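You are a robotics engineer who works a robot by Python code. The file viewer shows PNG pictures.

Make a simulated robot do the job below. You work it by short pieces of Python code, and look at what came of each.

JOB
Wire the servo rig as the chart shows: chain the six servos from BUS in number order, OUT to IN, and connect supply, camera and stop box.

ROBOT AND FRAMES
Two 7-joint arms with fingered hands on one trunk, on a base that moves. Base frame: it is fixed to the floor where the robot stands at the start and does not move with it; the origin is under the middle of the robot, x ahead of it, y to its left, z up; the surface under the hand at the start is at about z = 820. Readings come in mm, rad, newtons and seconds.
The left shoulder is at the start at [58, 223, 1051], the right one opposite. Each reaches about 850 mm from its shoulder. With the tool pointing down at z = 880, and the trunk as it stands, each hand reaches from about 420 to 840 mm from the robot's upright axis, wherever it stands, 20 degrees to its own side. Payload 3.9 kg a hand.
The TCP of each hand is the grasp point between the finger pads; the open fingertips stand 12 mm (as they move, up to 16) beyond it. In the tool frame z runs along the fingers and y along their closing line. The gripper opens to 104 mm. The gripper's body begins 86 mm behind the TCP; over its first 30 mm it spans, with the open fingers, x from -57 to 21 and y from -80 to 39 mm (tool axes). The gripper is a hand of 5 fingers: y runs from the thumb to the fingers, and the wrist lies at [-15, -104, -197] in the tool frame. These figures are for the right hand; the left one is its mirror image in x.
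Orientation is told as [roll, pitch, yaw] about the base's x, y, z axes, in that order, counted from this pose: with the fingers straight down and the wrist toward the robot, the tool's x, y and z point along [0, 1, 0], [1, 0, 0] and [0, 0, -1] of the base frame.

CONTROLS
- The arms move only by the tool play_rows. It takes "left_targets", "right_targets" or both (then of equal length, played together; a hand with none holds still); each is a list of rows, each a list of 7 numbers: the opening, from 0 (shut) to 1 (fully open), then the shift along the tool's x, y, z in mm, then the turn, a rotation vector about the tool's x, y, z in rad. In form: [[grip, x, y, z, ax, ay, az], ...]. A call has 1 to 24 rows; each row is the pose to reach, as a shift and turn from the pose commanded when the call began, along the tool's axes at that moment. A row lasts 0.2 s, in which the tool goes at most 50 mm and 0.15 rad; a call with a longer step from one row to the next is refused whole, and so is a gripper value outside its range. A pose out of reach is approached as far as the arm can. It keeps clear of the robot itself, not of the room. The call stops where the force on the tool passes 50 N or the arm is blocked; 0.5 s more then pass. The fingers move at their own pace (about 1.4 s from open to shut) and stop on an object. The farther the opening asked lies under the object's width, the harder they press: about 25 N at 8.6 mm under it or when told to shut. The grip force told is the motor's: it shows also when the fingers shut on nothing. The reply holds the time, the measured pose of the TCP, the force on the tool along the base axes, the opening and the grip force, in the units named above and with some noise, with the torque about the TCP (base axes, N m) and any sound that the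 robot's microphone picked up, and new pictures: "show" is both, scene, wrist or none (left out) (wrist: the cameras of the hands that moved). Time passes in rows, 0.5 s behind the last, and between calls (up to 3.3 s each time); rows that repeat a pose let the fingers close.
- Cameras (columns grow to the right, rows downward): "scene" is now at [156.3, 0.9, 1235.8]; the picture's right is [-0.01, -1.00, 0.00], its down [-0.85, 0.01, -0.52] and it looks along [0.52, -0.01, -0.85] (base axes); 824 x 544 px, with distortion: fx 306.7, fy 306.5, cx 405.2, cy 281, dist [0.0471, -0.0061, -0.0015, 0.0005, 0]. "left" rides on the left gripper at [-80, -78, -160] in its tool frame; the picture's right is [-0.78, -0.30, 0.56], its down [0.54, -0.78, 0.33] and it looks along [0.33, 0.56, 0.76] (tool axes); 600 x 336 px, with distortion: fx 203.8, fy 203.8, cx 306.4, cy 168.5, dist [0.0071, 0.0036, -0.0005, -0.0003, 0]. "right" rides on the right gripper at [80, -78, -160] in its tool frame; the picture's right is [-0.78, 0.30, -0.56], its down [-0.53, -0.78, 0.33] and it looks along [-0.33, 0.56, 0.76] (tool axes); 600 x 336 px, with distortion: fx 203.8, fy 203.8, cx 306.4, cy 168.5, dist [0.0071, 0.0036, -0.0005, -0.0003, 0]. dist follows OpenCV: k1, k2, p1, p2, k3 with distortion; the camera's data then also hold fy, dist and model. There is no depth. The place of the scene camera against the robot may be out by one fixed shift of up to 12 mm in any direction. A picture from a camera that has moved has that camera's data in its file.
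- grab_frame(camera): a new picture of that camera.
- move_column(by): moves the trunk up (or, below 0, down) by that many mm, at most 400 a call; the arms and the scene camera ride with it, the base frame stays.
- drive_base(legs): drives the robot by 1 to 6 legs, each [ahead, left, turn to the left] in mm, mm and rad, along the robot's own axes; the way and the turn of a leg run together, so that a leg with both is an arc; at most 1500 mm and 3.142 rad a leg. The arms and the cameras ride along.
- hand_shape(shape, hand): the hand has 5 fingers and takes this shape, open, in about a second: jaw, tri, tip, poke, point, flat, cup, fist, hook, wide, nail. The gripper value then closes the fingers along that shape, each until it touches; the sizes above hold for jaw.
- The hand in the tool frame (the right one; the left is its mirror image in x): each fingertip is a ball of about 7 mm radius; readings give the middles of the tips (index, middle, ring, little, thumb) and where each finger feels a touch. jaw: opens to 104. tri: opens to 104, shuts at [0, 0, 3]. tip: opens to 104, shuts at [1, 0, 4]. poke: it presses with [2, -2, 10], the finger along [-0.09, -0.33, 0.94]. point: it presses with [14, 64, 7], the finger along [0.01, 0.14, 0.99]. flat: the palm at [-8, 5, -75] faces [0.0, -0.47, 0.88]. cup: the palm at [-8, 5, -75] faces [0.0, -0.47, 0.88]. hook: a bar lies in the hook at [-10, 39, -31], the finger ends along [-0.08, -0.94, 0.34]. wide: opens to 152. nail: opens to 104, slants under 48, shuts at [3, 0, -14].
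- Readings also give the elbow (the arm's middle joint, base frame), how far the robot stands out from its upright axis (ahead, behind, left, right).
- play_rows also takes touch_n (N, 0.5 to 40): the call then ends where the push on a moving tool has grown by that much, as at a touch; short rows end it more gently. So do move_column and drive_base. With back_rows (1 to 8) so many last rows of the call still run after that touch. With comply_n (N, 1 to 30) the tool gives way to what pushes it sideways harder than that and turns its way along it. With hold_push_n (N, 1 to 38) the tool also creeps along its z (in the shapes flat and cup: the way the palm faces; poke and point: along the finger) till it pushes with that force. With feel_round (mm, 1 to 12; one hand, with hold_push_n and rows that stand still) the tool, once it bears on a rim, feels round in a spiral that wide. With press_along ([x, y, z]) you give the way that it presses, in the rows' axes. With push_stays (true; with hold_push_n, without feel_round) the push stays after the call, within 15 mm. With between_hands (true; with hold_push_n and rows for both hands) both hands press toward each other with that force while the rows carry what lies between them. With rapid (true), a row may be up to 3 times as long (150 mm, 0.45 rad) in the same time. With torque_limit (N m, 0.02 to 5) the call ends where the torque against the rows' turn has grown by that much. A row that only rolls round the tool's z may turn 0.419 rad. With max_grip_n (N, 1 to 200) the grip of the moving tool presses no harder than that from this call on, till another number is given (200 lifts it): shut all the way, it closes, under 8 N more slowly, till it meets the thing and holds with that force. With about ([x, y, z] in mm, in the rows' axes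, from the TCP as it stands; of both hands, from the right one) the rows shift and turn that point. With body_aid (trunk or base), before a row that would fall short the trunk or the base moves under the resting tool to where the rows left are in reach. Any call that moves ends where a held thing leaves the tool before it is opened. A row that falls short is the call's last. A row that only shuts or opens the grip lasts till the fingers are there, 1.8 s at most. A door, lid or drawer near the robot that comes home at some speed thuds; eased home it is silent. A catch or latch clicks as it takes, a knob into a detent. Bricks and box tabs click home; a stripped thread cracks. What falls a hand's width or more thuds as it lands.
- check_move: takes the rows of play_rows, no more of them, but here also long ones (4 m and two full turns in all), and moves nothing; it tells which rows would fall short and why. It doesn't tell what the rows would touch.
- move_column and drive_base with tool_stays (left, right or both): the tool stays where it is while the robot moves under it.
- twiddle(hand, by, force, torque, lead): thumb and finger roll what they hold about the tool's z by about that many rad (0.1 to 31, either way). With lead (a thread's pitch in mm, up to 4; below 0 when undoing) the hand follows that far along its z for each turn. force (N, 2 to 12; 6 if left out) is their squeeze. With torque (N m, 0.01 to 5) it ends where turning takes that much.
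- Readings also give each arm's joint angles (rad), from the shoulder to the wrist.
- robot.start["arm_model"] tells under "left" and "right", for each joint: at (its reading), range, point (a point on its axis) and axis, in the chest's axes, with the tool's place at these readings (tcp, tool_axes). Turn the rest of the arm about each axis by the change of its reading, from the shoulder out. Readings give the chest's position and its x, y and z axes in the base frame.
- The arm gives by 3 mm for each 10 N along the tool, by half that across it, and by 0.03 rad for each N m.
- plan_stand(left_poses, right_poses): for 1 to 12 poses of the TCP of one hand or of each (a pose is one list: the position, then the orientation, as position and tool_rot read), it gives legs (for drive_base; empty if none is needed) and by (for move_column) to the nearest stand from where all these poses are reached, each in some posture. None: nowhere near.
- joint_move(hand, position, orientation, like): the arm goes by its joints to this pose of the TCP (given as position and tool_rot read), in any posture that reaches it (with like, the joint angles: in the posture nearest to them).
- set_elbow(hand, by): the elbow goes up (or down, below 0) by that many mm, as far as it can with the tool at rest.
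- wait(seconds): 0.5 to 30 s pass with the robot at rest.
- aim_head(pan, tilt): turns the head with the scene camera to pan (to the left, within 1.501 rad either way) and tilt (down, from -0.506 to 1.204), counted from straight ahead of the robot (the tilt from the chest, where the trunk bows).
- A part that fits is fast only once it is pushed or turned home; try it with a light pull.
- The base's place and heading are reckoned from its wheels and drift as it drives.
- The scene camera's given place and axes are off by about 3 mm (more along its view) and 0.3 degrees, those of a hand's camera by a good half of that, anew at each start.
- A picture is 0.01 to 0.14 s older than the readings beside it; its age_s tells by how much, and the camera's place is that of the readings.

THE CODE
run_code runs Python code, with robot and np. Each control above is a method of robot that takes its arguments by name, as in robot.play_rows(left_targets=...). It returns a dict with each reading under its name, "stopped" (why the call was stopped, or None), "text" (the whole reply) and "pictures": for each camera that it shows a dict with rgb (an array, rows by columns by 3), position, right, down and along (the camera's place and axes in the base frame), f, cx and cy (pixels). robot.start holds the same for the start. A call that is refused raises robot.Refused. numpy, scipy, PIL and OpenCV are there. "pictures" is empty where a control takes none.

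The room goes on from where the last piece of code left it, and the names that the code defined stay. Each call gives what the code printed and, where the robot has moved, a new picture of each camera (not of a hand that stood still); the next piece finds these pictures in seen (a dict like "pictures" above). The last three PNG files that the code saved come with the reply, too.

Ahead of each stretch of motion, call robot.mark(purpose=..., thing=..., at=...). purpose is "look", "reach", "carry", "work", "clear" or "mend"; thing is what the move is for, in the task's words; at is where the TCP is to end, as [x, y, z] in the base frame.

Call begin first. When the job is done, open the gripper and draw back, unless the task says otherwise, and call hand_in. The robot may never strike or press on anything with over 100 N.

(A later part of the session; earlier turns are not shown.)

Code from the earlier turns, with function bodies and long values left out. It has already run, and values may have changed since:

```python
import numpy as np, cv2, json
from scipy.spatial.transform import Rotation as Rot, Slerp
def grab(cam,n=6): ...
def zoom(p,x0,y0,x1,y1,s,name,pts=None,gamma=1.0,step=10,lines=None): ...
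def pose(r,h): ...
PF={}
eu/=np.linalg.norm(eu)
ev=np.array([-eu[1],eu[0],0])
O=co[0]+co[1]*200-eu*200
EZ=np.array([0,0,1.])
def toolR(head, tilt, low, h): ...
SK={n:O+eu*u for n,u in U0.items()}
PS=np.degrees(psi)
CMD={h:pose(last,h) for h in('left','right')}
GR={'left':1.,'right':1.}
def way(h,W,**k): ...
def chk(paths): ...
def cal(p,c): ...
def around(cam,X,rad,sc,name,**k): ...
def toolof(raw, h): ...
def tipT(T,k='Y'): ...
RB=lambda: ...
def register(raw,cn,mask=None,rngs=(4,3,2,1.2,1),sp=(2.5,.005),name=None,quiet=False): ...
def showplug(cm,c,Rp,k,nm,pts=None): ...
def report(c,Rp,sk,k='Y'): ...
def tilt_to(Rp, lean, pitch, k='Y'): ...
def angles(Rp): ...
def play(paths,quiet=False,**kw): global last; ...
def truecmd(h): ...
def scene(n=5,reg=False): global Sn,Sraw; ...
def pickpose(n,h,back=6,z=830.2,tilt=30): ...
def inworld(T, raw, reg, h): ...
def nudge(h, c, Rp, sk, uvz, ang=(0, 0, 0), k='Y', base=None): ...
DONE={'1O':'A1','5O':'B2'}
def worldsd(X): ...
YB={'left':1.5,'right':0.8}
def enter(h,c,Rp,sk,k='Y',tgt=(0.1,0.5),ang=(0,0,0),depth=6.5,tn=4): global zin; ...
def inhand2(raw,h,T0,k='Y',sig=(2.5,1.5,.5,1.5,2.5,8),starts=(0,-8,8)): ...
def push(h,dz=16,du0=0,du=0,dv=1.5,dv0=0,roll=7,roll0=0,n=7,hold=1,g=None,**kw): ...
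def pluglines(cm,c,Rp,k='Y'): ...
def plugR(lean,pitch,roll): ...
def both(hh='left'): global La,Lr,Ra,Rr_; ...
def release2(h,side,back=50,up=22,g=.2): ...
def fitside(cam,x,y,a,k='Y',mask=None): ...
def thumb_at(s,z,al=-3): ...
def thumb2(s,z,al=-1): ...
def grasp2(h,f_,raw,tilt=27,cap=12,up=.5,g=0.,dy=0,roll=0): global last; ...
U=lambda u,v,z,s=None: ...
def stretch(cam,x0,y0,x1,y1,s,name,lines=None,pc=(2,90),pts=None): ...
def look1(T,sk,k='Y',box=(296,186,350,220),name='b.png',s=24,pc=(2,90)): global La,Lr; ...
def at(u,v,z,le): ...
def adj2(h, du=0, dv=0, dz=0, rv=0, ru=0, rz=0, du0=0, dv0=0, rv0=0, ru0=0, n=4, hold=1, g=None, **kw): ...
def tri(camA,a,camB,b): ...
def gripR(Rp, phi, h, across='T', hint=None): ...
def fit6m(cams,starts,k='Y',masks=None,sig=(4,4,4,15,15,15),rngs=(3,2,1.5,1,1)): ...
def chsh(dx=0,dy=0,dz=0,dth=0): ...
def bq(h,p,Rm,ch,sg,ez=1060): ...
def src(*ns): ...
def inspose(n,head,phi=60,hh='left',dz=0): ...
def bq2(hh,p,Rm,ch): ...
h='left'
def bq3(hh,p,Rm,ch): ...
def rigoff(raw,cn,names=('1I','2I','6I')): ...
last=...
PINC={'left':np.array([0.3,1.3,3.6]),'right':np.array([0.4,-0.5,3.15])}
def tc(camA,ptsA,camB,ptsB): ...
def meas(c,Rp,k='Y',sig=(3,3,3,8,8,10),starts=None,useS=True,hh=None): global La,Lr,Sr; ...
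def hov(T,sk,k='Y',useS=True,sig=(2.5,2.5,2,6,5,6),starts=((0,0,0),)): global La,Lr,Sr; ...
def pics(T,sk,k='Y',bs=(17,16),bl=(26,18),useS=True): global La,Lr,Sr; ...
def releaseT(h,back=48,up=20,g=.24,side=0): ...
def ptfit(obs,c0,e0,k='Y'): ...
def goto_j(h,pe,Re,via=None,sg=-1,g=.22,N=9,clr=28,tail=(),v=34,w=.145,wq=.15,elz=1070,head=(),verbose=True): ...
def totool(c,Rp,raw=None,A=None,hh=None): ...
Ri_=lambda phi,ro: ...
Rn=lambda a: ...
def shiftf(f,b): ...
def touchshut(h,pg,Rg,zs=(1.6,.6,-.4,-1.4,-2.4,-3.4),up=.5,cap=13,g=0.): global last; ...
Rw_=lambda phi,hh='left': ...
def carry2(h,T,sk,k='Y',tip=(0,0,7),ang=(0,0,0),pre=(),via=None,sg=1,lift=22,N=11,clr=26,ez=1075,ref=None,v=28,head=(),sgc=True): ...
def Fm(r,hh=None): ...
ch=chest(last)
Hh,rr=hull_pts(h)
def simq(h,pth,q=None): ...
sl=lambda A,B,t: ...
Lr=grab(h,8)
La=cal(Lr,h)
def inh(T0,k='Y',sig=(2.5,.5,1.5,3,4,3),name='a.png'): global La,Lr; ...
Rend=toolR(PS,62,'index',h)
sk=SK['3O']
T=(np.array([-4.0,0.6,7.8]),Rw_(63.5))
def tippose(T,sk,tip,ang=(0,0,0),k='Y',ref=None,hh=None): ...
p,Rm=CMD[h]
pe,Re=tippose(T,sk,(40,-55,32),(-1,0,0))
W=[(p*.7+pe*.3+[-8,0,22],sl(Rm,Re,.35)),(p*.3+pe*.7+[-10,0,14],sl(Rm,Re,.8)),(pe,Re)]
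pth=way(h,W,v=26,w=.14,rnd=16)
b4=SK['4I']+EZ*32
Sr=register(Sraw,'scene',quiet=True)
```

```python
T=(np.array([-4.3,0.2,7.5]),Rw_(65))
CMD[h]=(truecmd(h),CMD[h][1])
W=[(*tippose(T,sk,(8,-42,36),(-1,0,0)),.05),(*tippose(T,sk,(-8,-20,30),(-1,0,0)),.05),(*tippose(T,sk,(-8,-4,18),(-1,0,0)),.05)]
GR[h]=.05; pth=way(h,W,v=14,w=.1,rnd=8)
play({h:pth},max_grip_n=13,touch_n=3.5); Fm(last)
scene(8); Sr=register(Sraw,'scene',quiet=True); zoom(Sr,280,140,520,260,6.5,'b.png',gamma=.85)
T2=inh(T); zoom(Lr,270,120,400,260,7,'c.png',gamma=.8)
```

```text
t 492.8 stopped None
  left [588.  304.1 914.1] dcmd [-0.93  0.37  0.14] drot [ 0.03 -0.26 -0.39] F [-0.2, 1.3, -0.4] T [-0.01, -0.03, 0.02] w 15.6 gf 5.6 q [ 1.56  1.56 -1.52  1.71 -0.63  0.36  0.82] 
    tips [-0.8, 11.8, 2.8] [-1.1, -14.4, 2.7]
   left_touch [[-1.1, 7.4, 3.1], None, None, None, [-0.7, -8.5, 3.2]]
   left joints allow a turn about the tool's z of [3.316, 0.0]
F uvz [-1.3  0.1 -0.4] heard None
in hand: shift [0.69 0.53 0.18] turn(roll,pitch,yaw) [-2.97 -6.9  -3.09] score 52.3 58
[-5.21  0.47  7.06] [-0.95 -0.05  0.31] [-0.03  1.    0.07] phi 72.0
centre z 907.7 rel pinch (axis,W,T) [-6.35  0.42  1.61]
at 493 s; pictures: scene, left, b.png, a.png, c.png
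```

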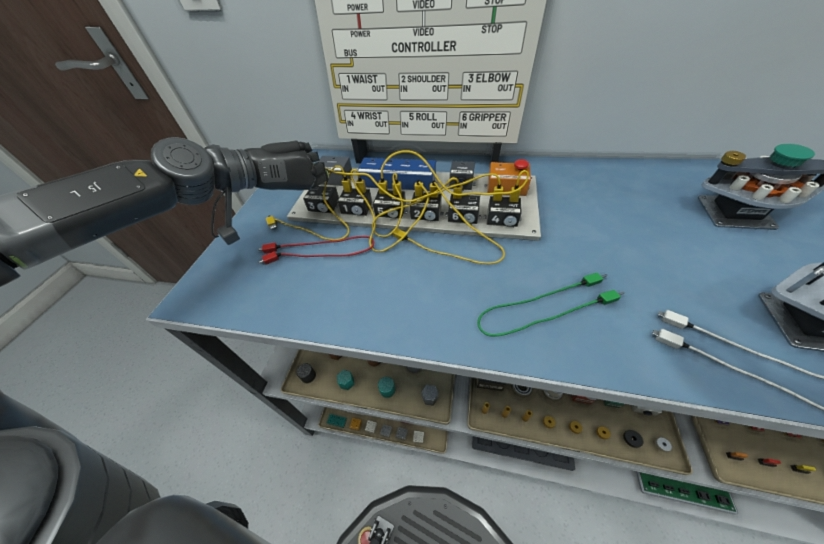

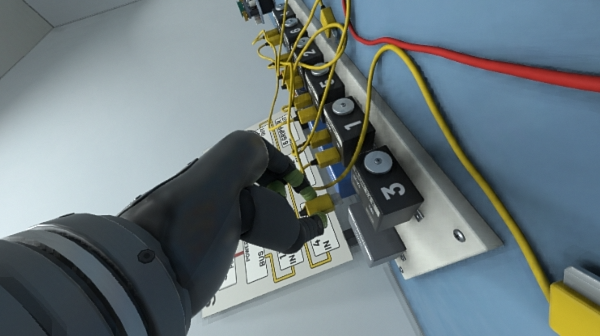

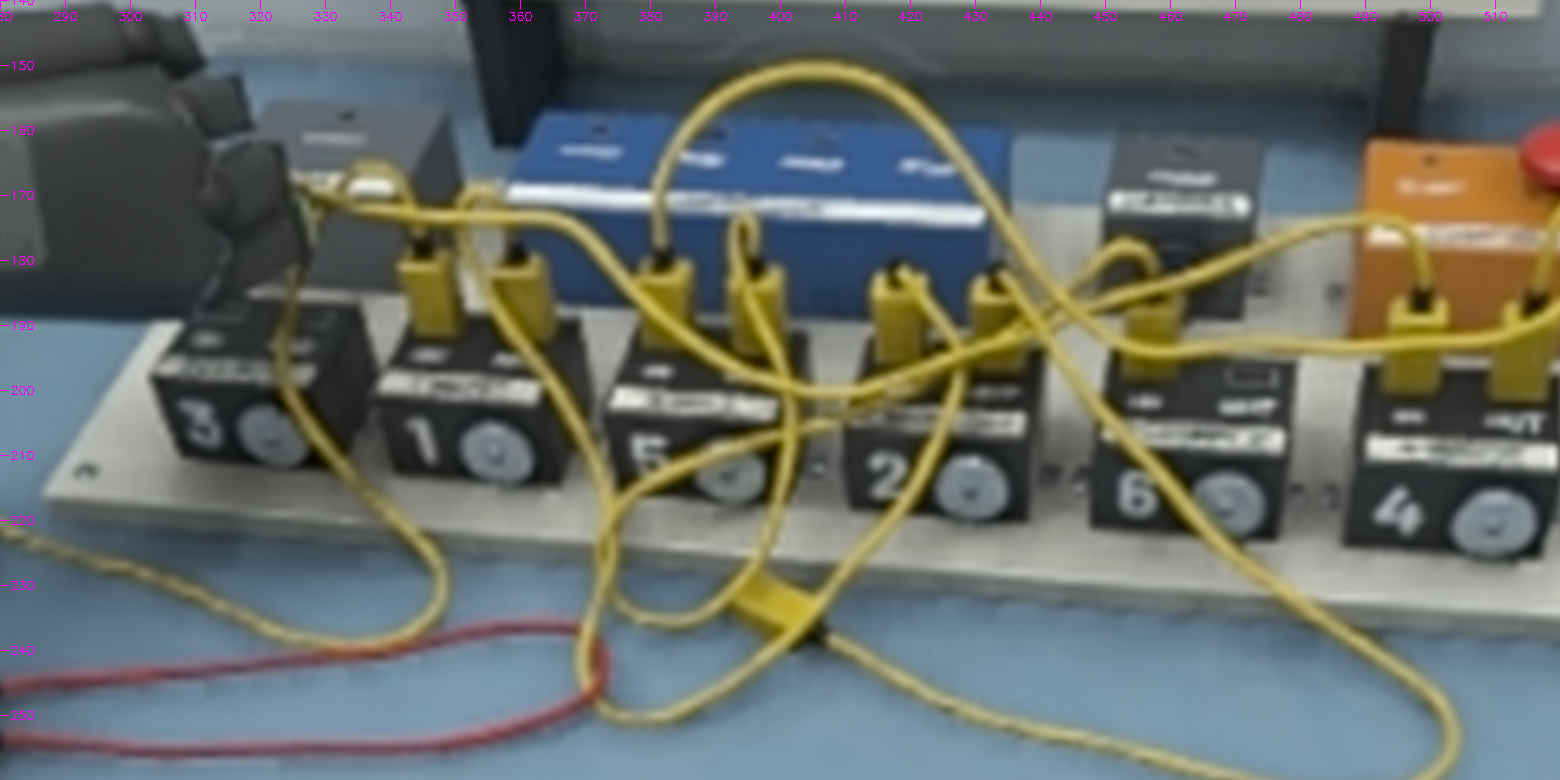

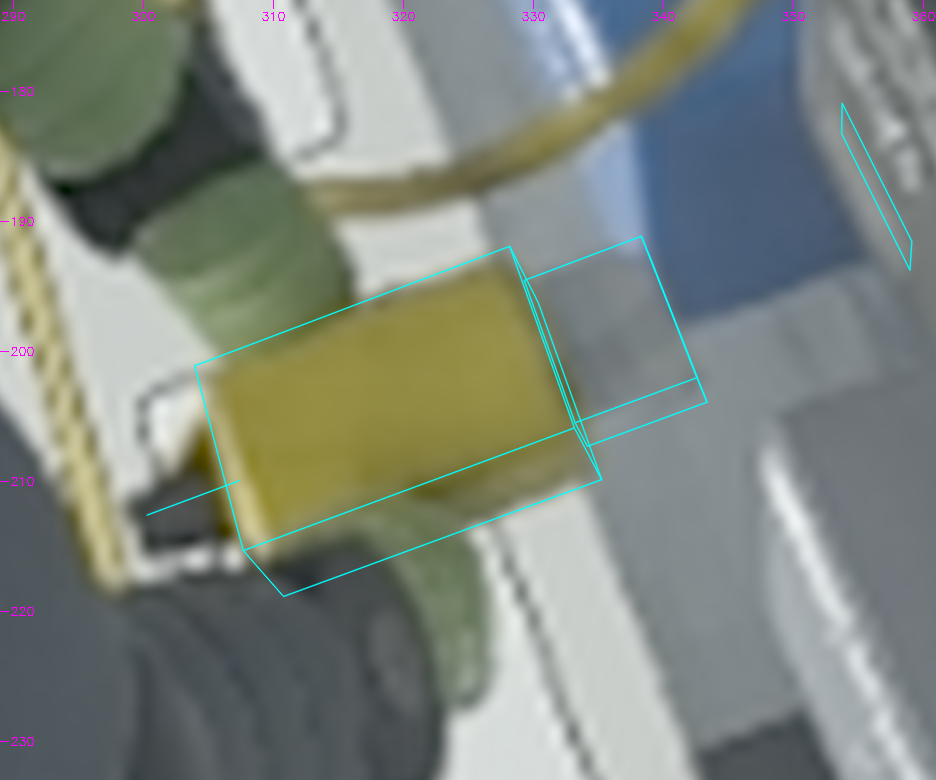

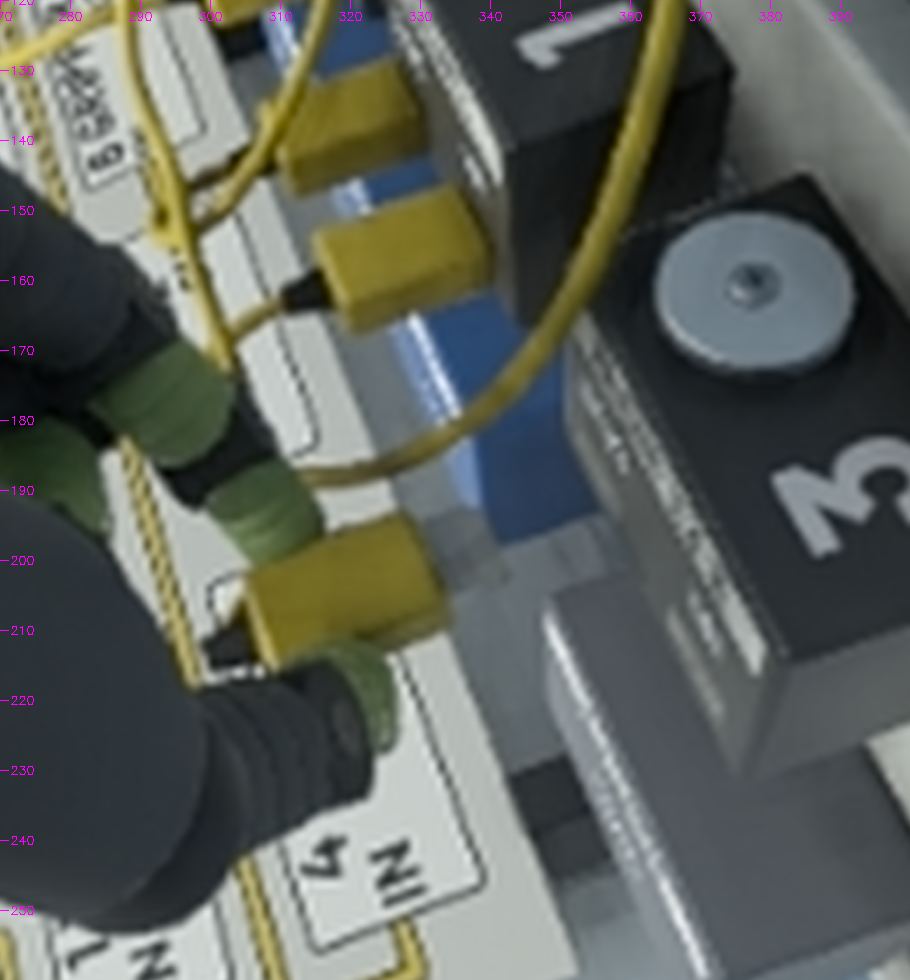

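```python
T=(np.array([-4.4,0.9,8.6]),Rw_(64)); La=register(Lr,h,sp=(1.5,.003)); c,Rp=inworld(T,Lr,La,h); report(c,Rp,sk); a_=angles(Rp); print(a_)
CMD[h]=(truecmd(h),CMD[h][1]); an=(-3-a_[0],0-a_[1],0-a_[2])
W=[nudge(h,c,Rp,sk,x,an) for x in((-5,-0.5,10),(0,0,6.5))]
play({h:way(h,W,v=8,w=.1,rnd=4)},touch_n=4)
c,Rp=pics(T,sk,bl=(30,22)); Rr_=grab('right',10); Ra=register(Rr_,'right',rngs=(3,2,1.2,1),sp=(3,.005)); around(Ra,c,14,30,'c.png',lines=pluglines(Ra,c,Rp))
pm,Rm=pose(last,h); print('dead',RB()@(pm+Rm@(tipT(T)-[0,YB[h],0])-sk),[(RB()@(pm+Rm@np.array(t)-sk)).round(1) for t in last['left_touch'] if t])
```

```text
register left N 269 med 0.189 shift(u,v,z) [-0.08  0.24 -1.61] turn mrad [ 1.59 -0.96 -0.12]
tip rel socket (u,v,z) [-5.71 -0.99 17.66] axis [ 0.02  0.03 -1.  ] width dir [ 1.   -0.01  0.02]
[-1.07  1.44 -0.42]
t 493.9 stopped None
  left [592.  300.5 903.2] dcmd [0.07 0.71 0.14] drot [ 0.27 -0.1  -0.23] F [-0.1, 0.4, 0.6] T [0.02, -0.02, -0.03] w 15.6 gf 6.1 q [ 1.54  1.54 -1.53  1.69 -0.59  0.34  0.81] 
    tips [-0.8, 11.8, 2.8] [-1.1, -14.4, 2.7]
   left_touch [[-1.3, 7.1, 2.7], None, None, None, [-0.2, -9.4, 2.9]]
   left joints allow a turn about the tool's z of [3.316, 0.0]
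tip rel socket (u,v,z) [0.04 0.47 6.88] axis [ 0.05 -0.   -1.  ] width dir [1.   0.   0.05]
angles [-2.71 -0.07  0.16]
register right N 44 med 0.13299999999999998 shift(u,v,z) [ 0.25  0.41 -0.64] turn mrad [ 0.22 -0.71 -2.  ]
dead [-2.57 -1.12  6.58] [array([ 3.7, -4.9, 34. ]), array([-12.9,  -4.3,  34.2])]
at 494 s; pictures: scene, left, a.png, b.png, c.png
```

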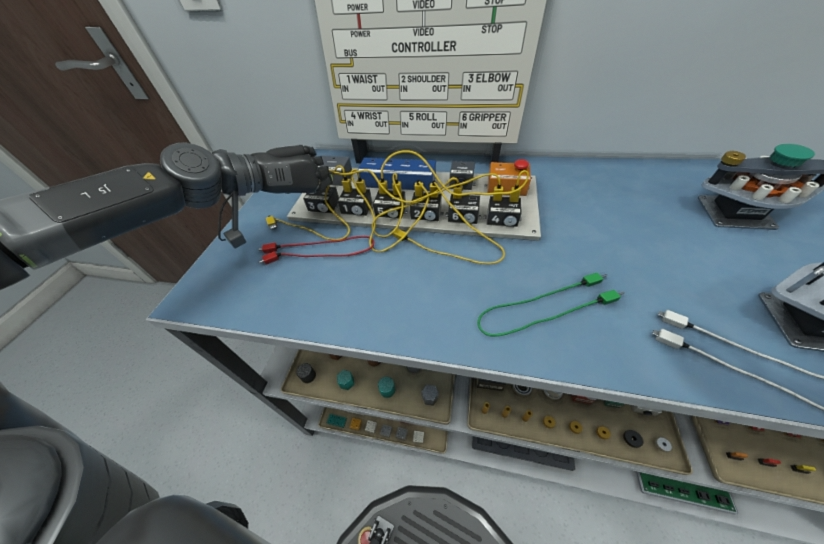

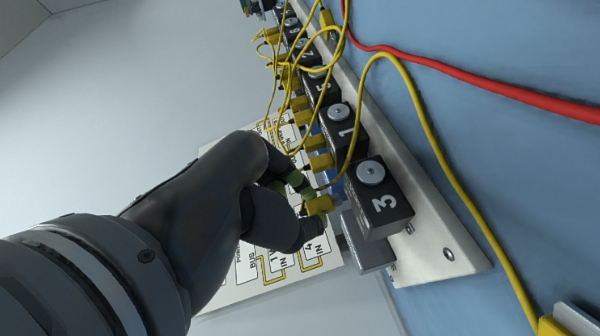

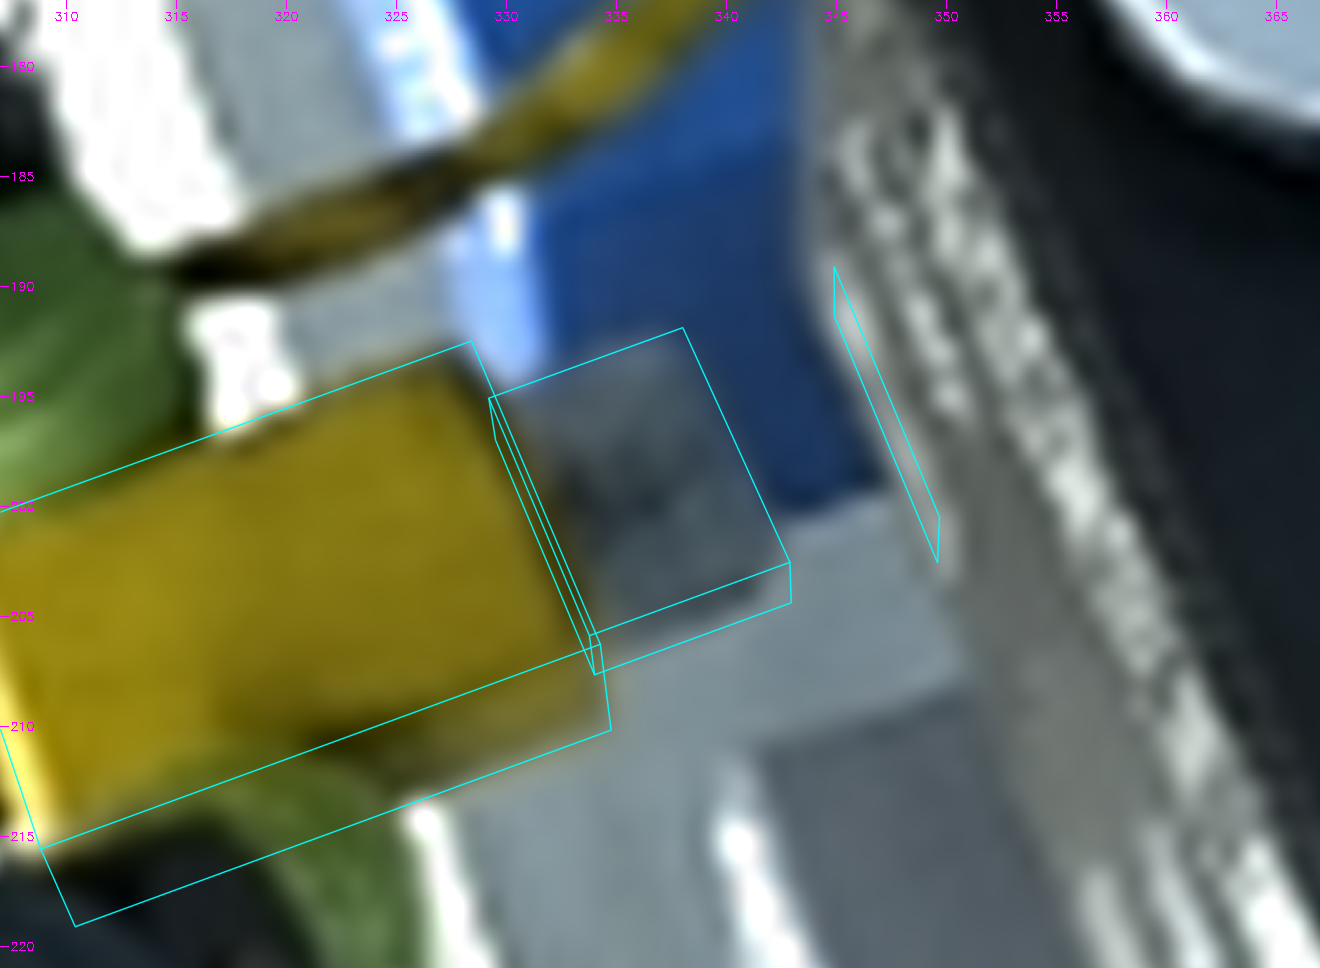

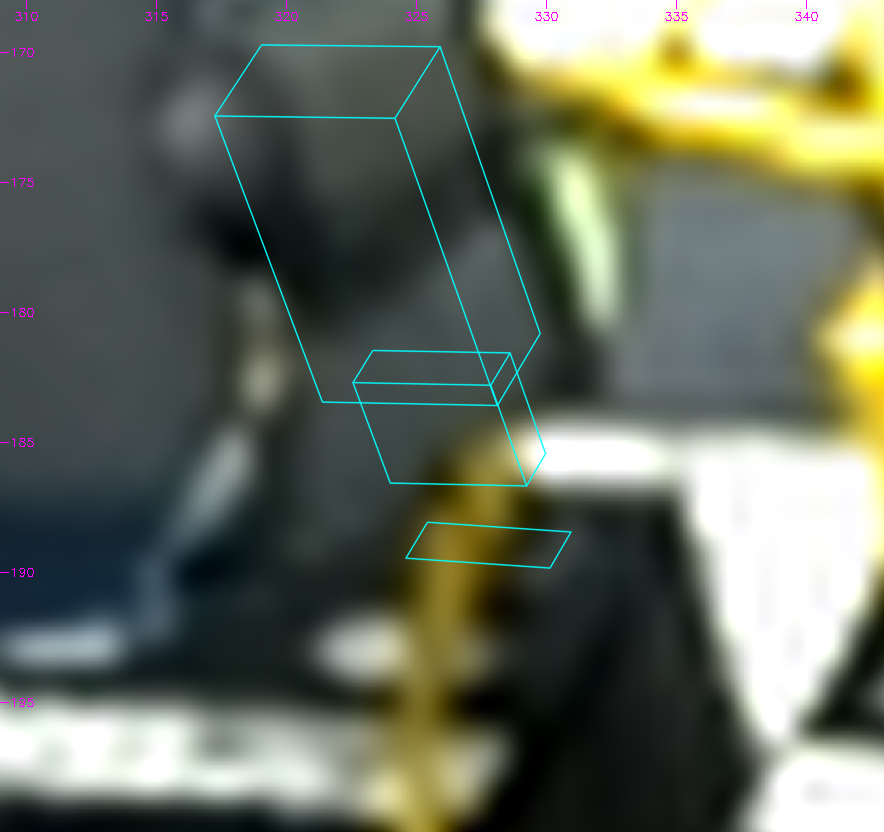

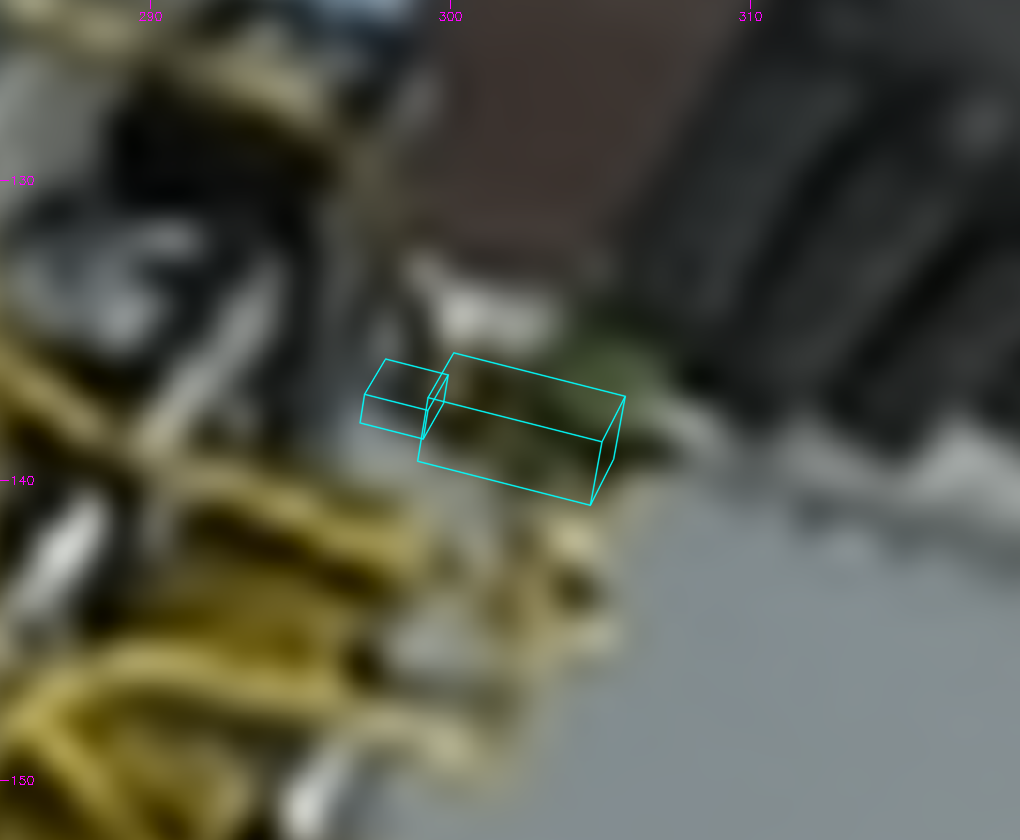

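```python
robot.mark(purpose='work',thing='yellow plug into servo 3 OUT',at=list(map(float,CMD[h][0]-EZ*17)))
CMD[h]=(truecmd(h),CMD[h][1])
enter(h,c,Rp,sk,tgt=(0.3,1.5),ang=(-1,0,0),depth=6.5,tn=3.5)
c,Rp=pics(T,sk,bl=(34,24),useS=False)
def touches():
    pm,Rm=pose(last,h); t_=[(RB()@(pm+Rm@np.array(t)-sk)).round(1) for t in last[h+'_touch'] if t]; print('touch pts',t_,'mid',np.mean(t_,0)); return np.mean(t_,0)
touches()
```

```text
t 496.1 stopped stopped in row 7 (left hand): the force on the tool changed by as much as was asked; the commanded pose now lies on the row's line, as far along as the tool got
  left [593.2 299.  891.6] dcmd [0. 0. 0.] drot [0. 0. 0.] F [0.0, -0.5, 1.7] T [-0.04, -0.02, 0.01] w 14.1 gf 11.7 q [ 1.5   1.53 -1.53  1.68 -0.44  0.33  0.67] 
    tips [-1.4, 11.7, 3.7] [0.0, -12.8, 1.6]
   left_touch [[-0.8, 7.8, 3.6], None, None, None, [-0.3, -8.5, 2.4]]
   left joints allow a turn about the tool's z of [3.316, 0.0]
   stopped in row 7 (left hand) the force on the tool changed by as much as was asked; the commanded pose now lies on the row's line, as far along as the tool got
moved [  1.75   0.8  -11.6 ] -> tip z about -4.7
tip rel socket (u,v,z) [ 0.69  1.82 -4.24] axis [ 0.07  0.   -1.  ] width dir [1.   0.   0.07]
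angles [-3.83  0.26  0.08]
touch pts [array([ 6.1, -3.1, 22.7]), array([-10.2,  -4. ,  22.6])] mid [-2.05 -3.55 22.65]
at 496 s; pictures: scene, left, a.png
```

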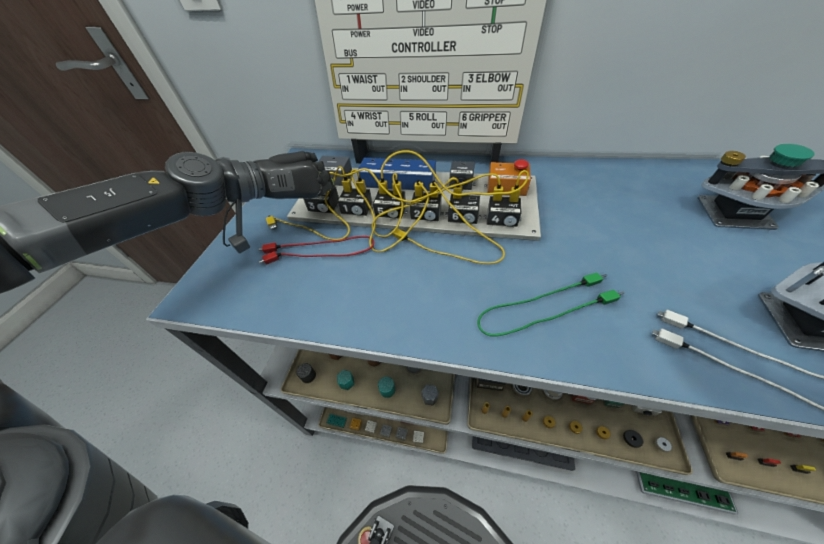

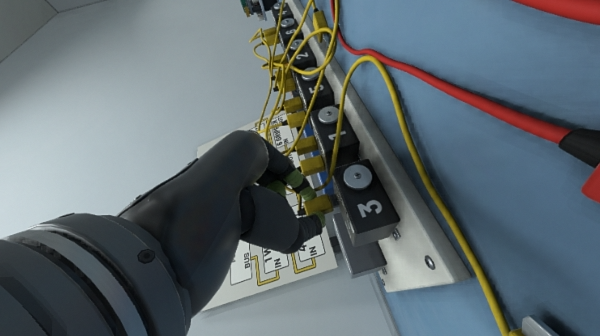

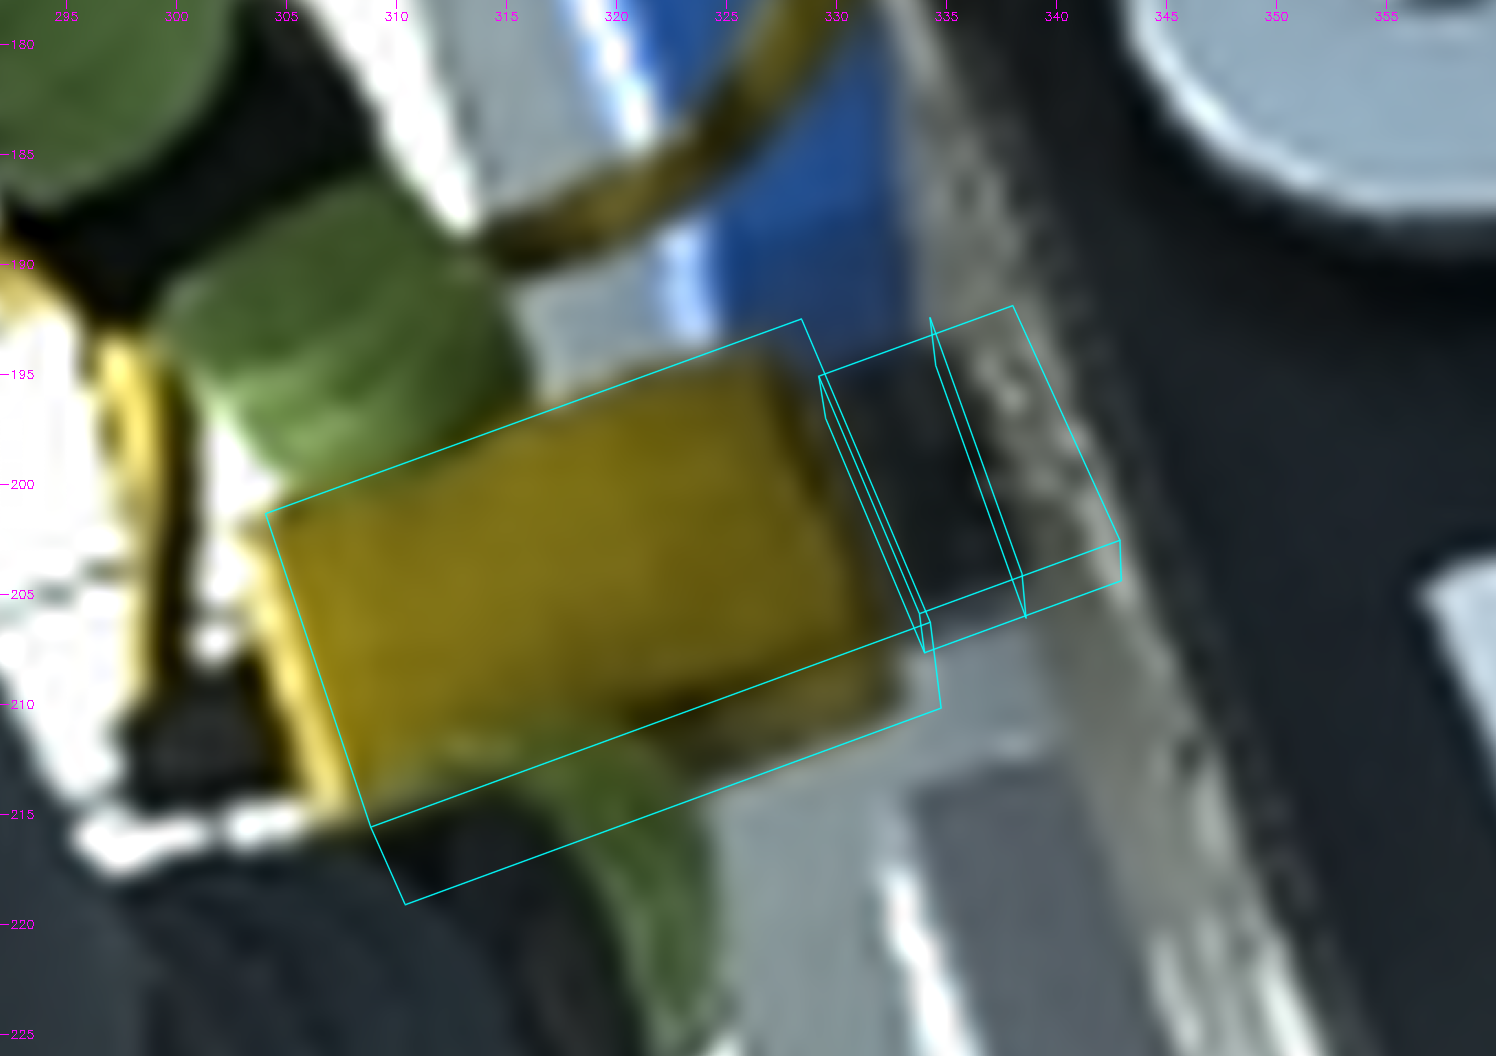

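```python
r=push(h,dz=14.5,du=-1.6,dv=2.4,roll=5,n=7,hold=2); Fm(r); touches()
c,Rp=pics(T,sk,bl=(34,24),useS=False)
```

```text
t 498.0 stopped None
  left [595.  300.6 882.5] dcmd [-0.32 -1.81  5.14] drot [-0.25 -0.14 -0.22] F [-1.7, -1.6, 9.3] T [-0.02, 0.0, -0.03] w 12.1 gf 12.9 q [ 1.41  1.52 -1.5   1.63 -0.09  0.36  0.37] 
    tips [0.3, 12.8, 4.1] [3.4, -10.6, 2.5]
   left_mean force [-1.81, -1.8, 9.08]
   left_touch [[0.0, 8.8, 3.5], None, None, None, [3.0, -6.0, 2.0]]
   right_mean force [-0.45, 0.47, 0.08]
   left joints allow a turn about the tool's z of [3.316, 0.0]
   heard snap
F uvz [ 1.3 -2.2  9.1] heard snap
touch pts [array([ 6. , -0.7, 15.2]), array([-9.1, -0.7, 16.2])] mid [-1.55 -0.7  15.7 ]
tip rel socket (u,v,z) [  2.44   1.84 -13.07] axis [ 0.15  0.   -0.99] width dir [ 0.99 -0.    0.15]
angles [-8.91  0.12 -0.21]
at 498 s; pictures: scene, left, a.png
```

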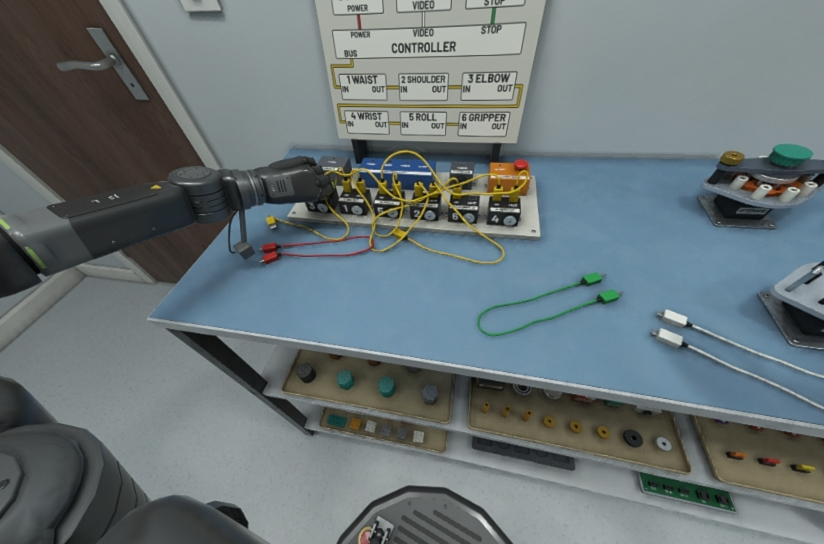

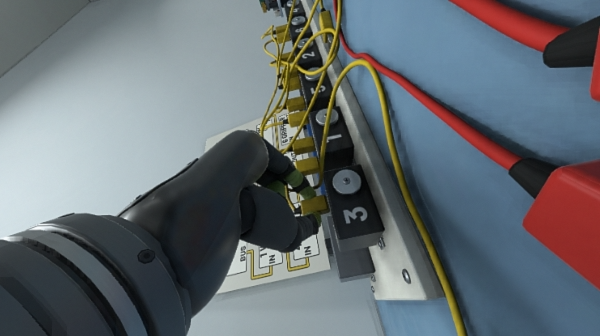

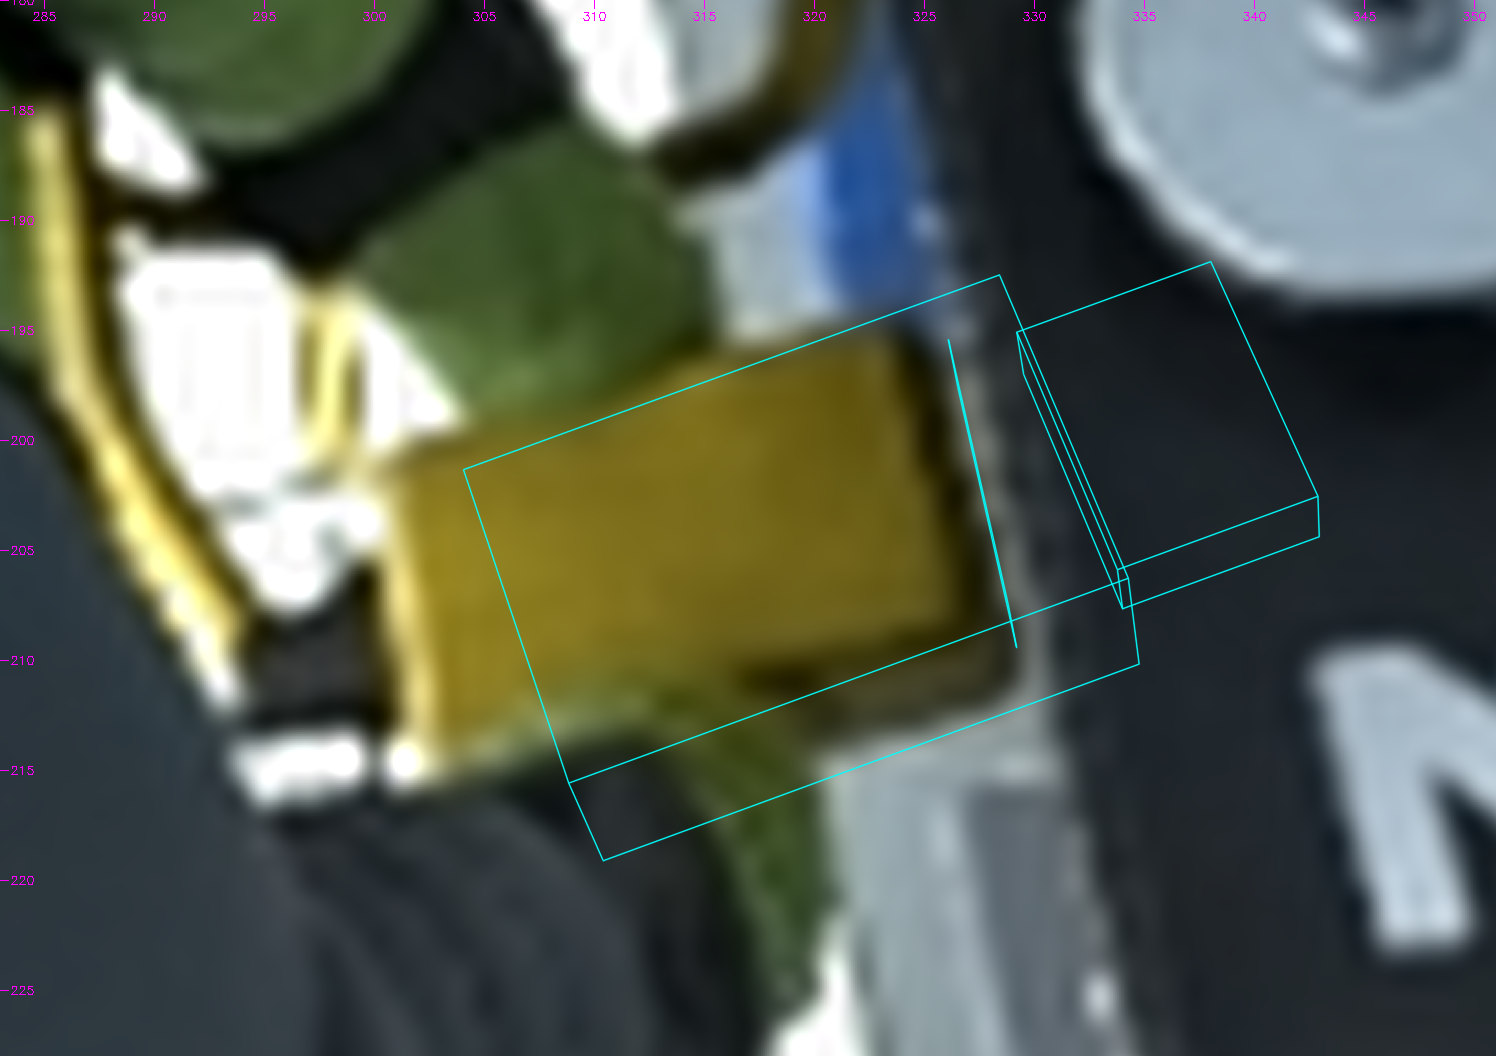

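```python
DONE['3O']='E1'
rel_,w1=release2(h,0,back=40,up=14,g=.22)
w2=(w1[0]+np.array([50,-40,45])@RB(),Rot.from_rotvec(ev*np.radians(9)).as_matrix()@w1[1],.22)
robot.mark(purpose='clear',thing='yellow plug in servo 3 OUT',at=list(map(float,w2[0])))
play({h:rel_},quiet=True); print(last['left_force'],last['left_gripper_width'])
play({h:way(h,[w1],v=14,w=.1,rnd=10)},touch_n=3.5,quiet=True); print(last['stopped'],last.get('heard'))
if not last['stopped']: play({h:way(h,[w2],v=30,w=.12)})
scene(10); Sr=register(Sraw,'scene',quiet=True); zoom(Sr,360,195,440,265,14,'b.png',gamma=.85); Lr=grab(h,10); La=register(Lr,h,sp=(2,.004))
around(La,np.array([556,115,828.]),42,12,'a.png',gamma=.8)
```

```text
[-0.2, 0.4, 0.2] 24.7
None None
t 502.5 stopped None
  left [529.5 232.8 943.8] dcmd [-0.14 -1.15  0.8 ] drot [-0.38  0.15 -0.06] F [-0.4, -0.3, 0.4] T [-0.02, -0.03, 0.06] w 24.2 gf 0.0 q [ 0.93  1.73 -0.88  2.09 -1.27  0.22  1.59] 
    tips [0.5, 18.7, 4.1] [-0.9, -18.4, 3.1]
   left joints allow a turn about the tool's z of [3.316, -4.887]
register left N 269 med 0.1435 shift(u,v,z) [-1.21  1.84 -1.37] turn mrad [ 3.22 -1.37 -0.4 ]
at 503 s; pictures: scene, left, b.png, a.png
```

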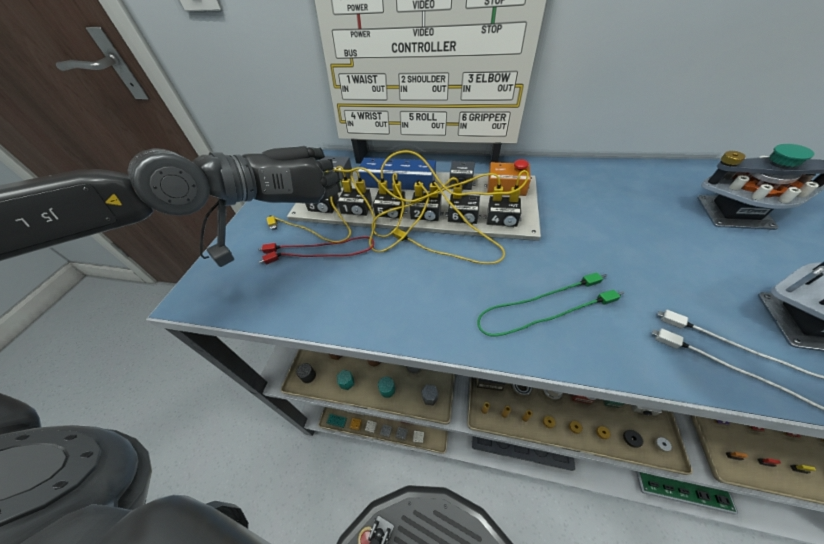

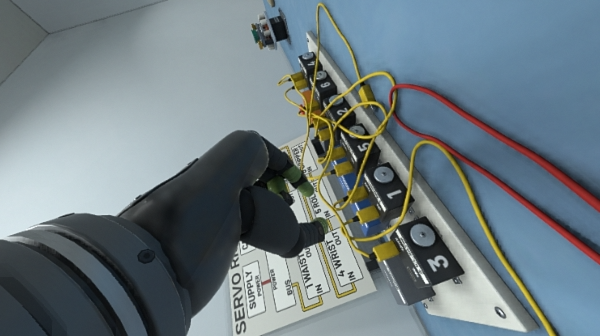

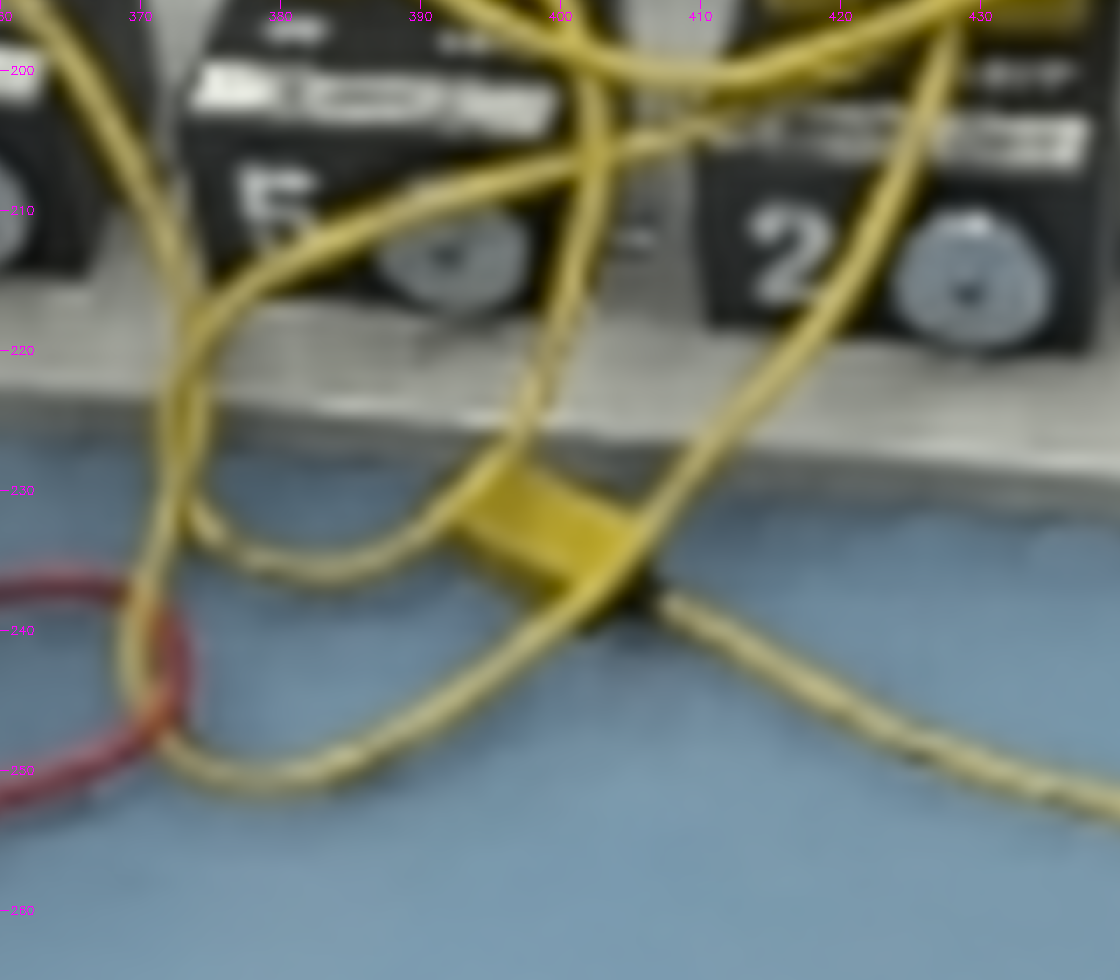

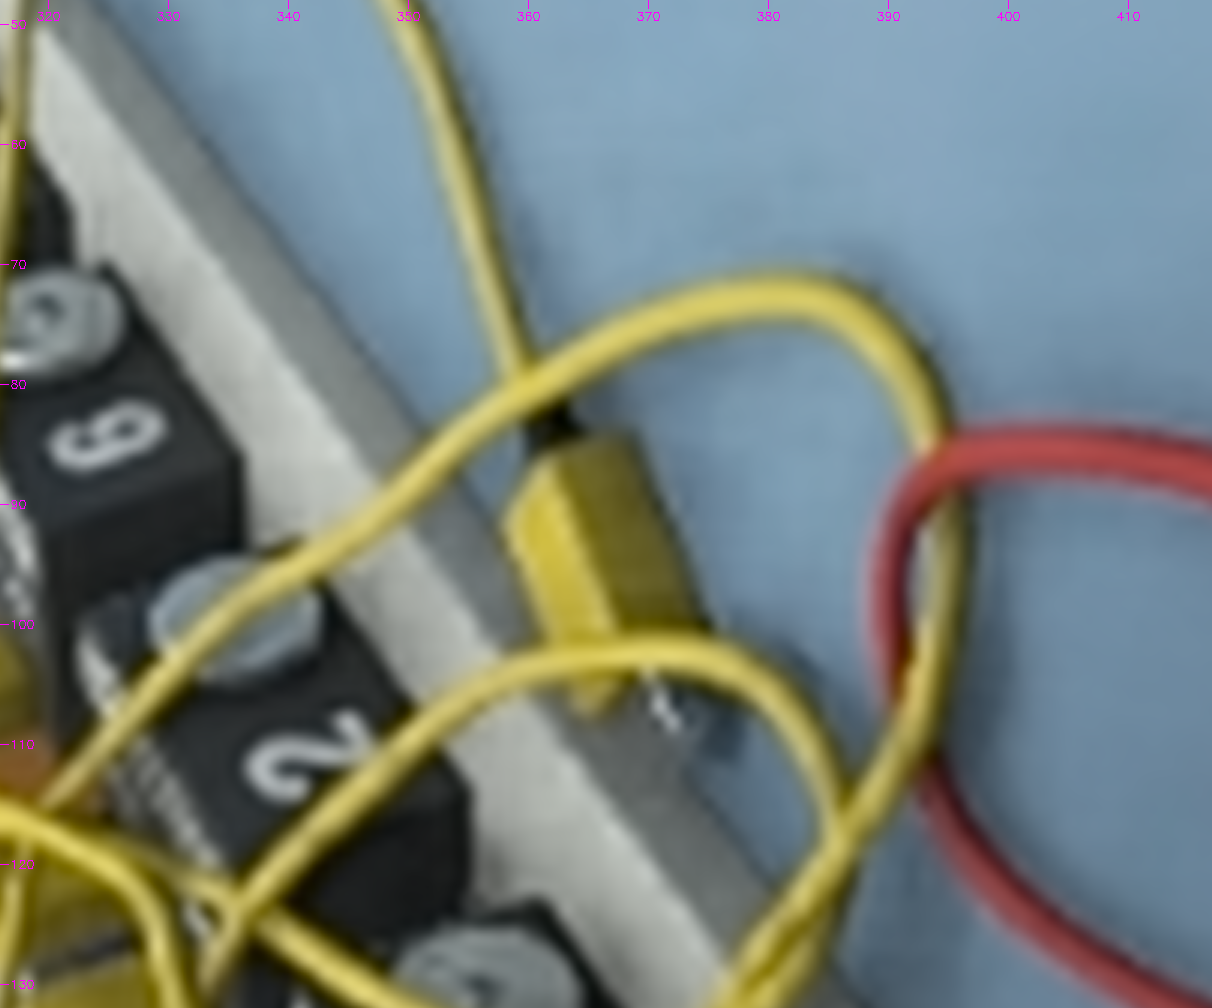

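```python
cD1,RD1=fit6m([La,Sr],[([556,113,z],he,pi,0) for z in(826,) for he in(60,75) for pi in(0,-8)],sig=(5,5,1.5,12,6,6))
showplug(La,cD1,RD1,'Y','a.png'); showplug(Sr,cD1,RD1,'Y','b.png'); print('v',(cD1-O)@ev,(cD1-SK['3I'])@RB().T)
Ac=tc(La,[(329,104),(338,97),(346,92),(353,85),(360,80),(370,74.5),(381,72.5),(389,77)],Sr,[(427,200),(422,215),(413,226),(406,233),(400,239),(392,245),(383,250),(375,250),(371,246)])
Bc=tc(La,[(336,124),(345,113),(355,105),(366,102),(376,103.5),(382,109)],Sr,[(402.5,203),(401,213),(398,224),(394,230),(389,234.5),(382,235.5),(376,233)])
for X in(Ac,Bc): print(np.c_[(X[:,:3]-cD1)@RD1,X[:,3]].round().astype(int).tolist())
e=Rot.from_matrix(RD1).as_euler('ZYX',degrees=True); PF['D1']=np.array([*cD1[:2],826,e[0]])
for tilt in(20,27):
    p_,R_=pickpose('D1',h,tilt=tilt,z=828,back=5); print(tilt,bq(h,p_,R_,ch,-1),'|',bq(h,p_,R_,ch,1),(worldsd(p_+Hh@R_.T)-rr).round())
    p_,R_=pickpose('D1','right',tilt=tilt,z=828,back=5); print('right',bq('right',p_,R_,ch,-1),'|',bq('right',p_,R_,ch,1))
```

```text
[552.22 118.73 828.55] head,pitch,roll [68.17  5.94 32.95] [27, 14]
[556.21 115.61 828.26] head,pitch,roll [64.59  4.75 15.18] [36, 8]
[552.44 117.79 826.56] head,pitch,roll [68.45  1.34  9.4 ] [28, 9]
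[551.3  120.33 829.92] head,pitch,roll [79.98  1.65 27.93] [28, 15]
v -86.9004663508091 [197.27 -86.11 -38.86]
[[-13, -51, 50, 0], [-14, -38, 34, 0], [-14, -25, 22, 0], [-15, -7, 12, 0], [-15, 5, 3, 0], [-12, 23, -6, 0], [-4, 56, -10, 0], [3, 50, -17, 0]]
[[21, -24, 52, 0], [13, -14, 34, 0], [9, -6, 19, 0], [12, 3, 6, 0], [20, 21, -1, 0], [29, 17, -6, 0]]
20 [ 2.03  0.3  -2.31  1.18  1.98 -1.83 -2.8 ] m0.17 ez1132 cd99 | [ 2.06  0.27 -2.37  1.18 -1.11  1.8   0.32] m0.19 ez1140 cd100 [82. 69. 50.  8.  3. 10. 45. 39. 74. 19. 77. 86.]
right none | none
27 [ 2.05  0.24 -2.37  1.21  1.96 -1.81 -2.71] m0.19 ez1137 cd96 | [ 2.05  0.24 -2.37  1.21 -1.18  1.81  0.43] m0.19 ez1137 cd96 [86. 66. 52.  0. -2.  6. 36. 37. 71. 21. 65. 89.]
right [ 1.65 -0.4  -1.66  1.07  0.75 -1.37  2.19] m0.00 ez1025 cd106 | [ 1.65 -0.4  -1.66  1.07 -2.39  1.37 -0.95] m0.00 ez1025 cd106
at 503 s; pictures: a.png, b.png
```

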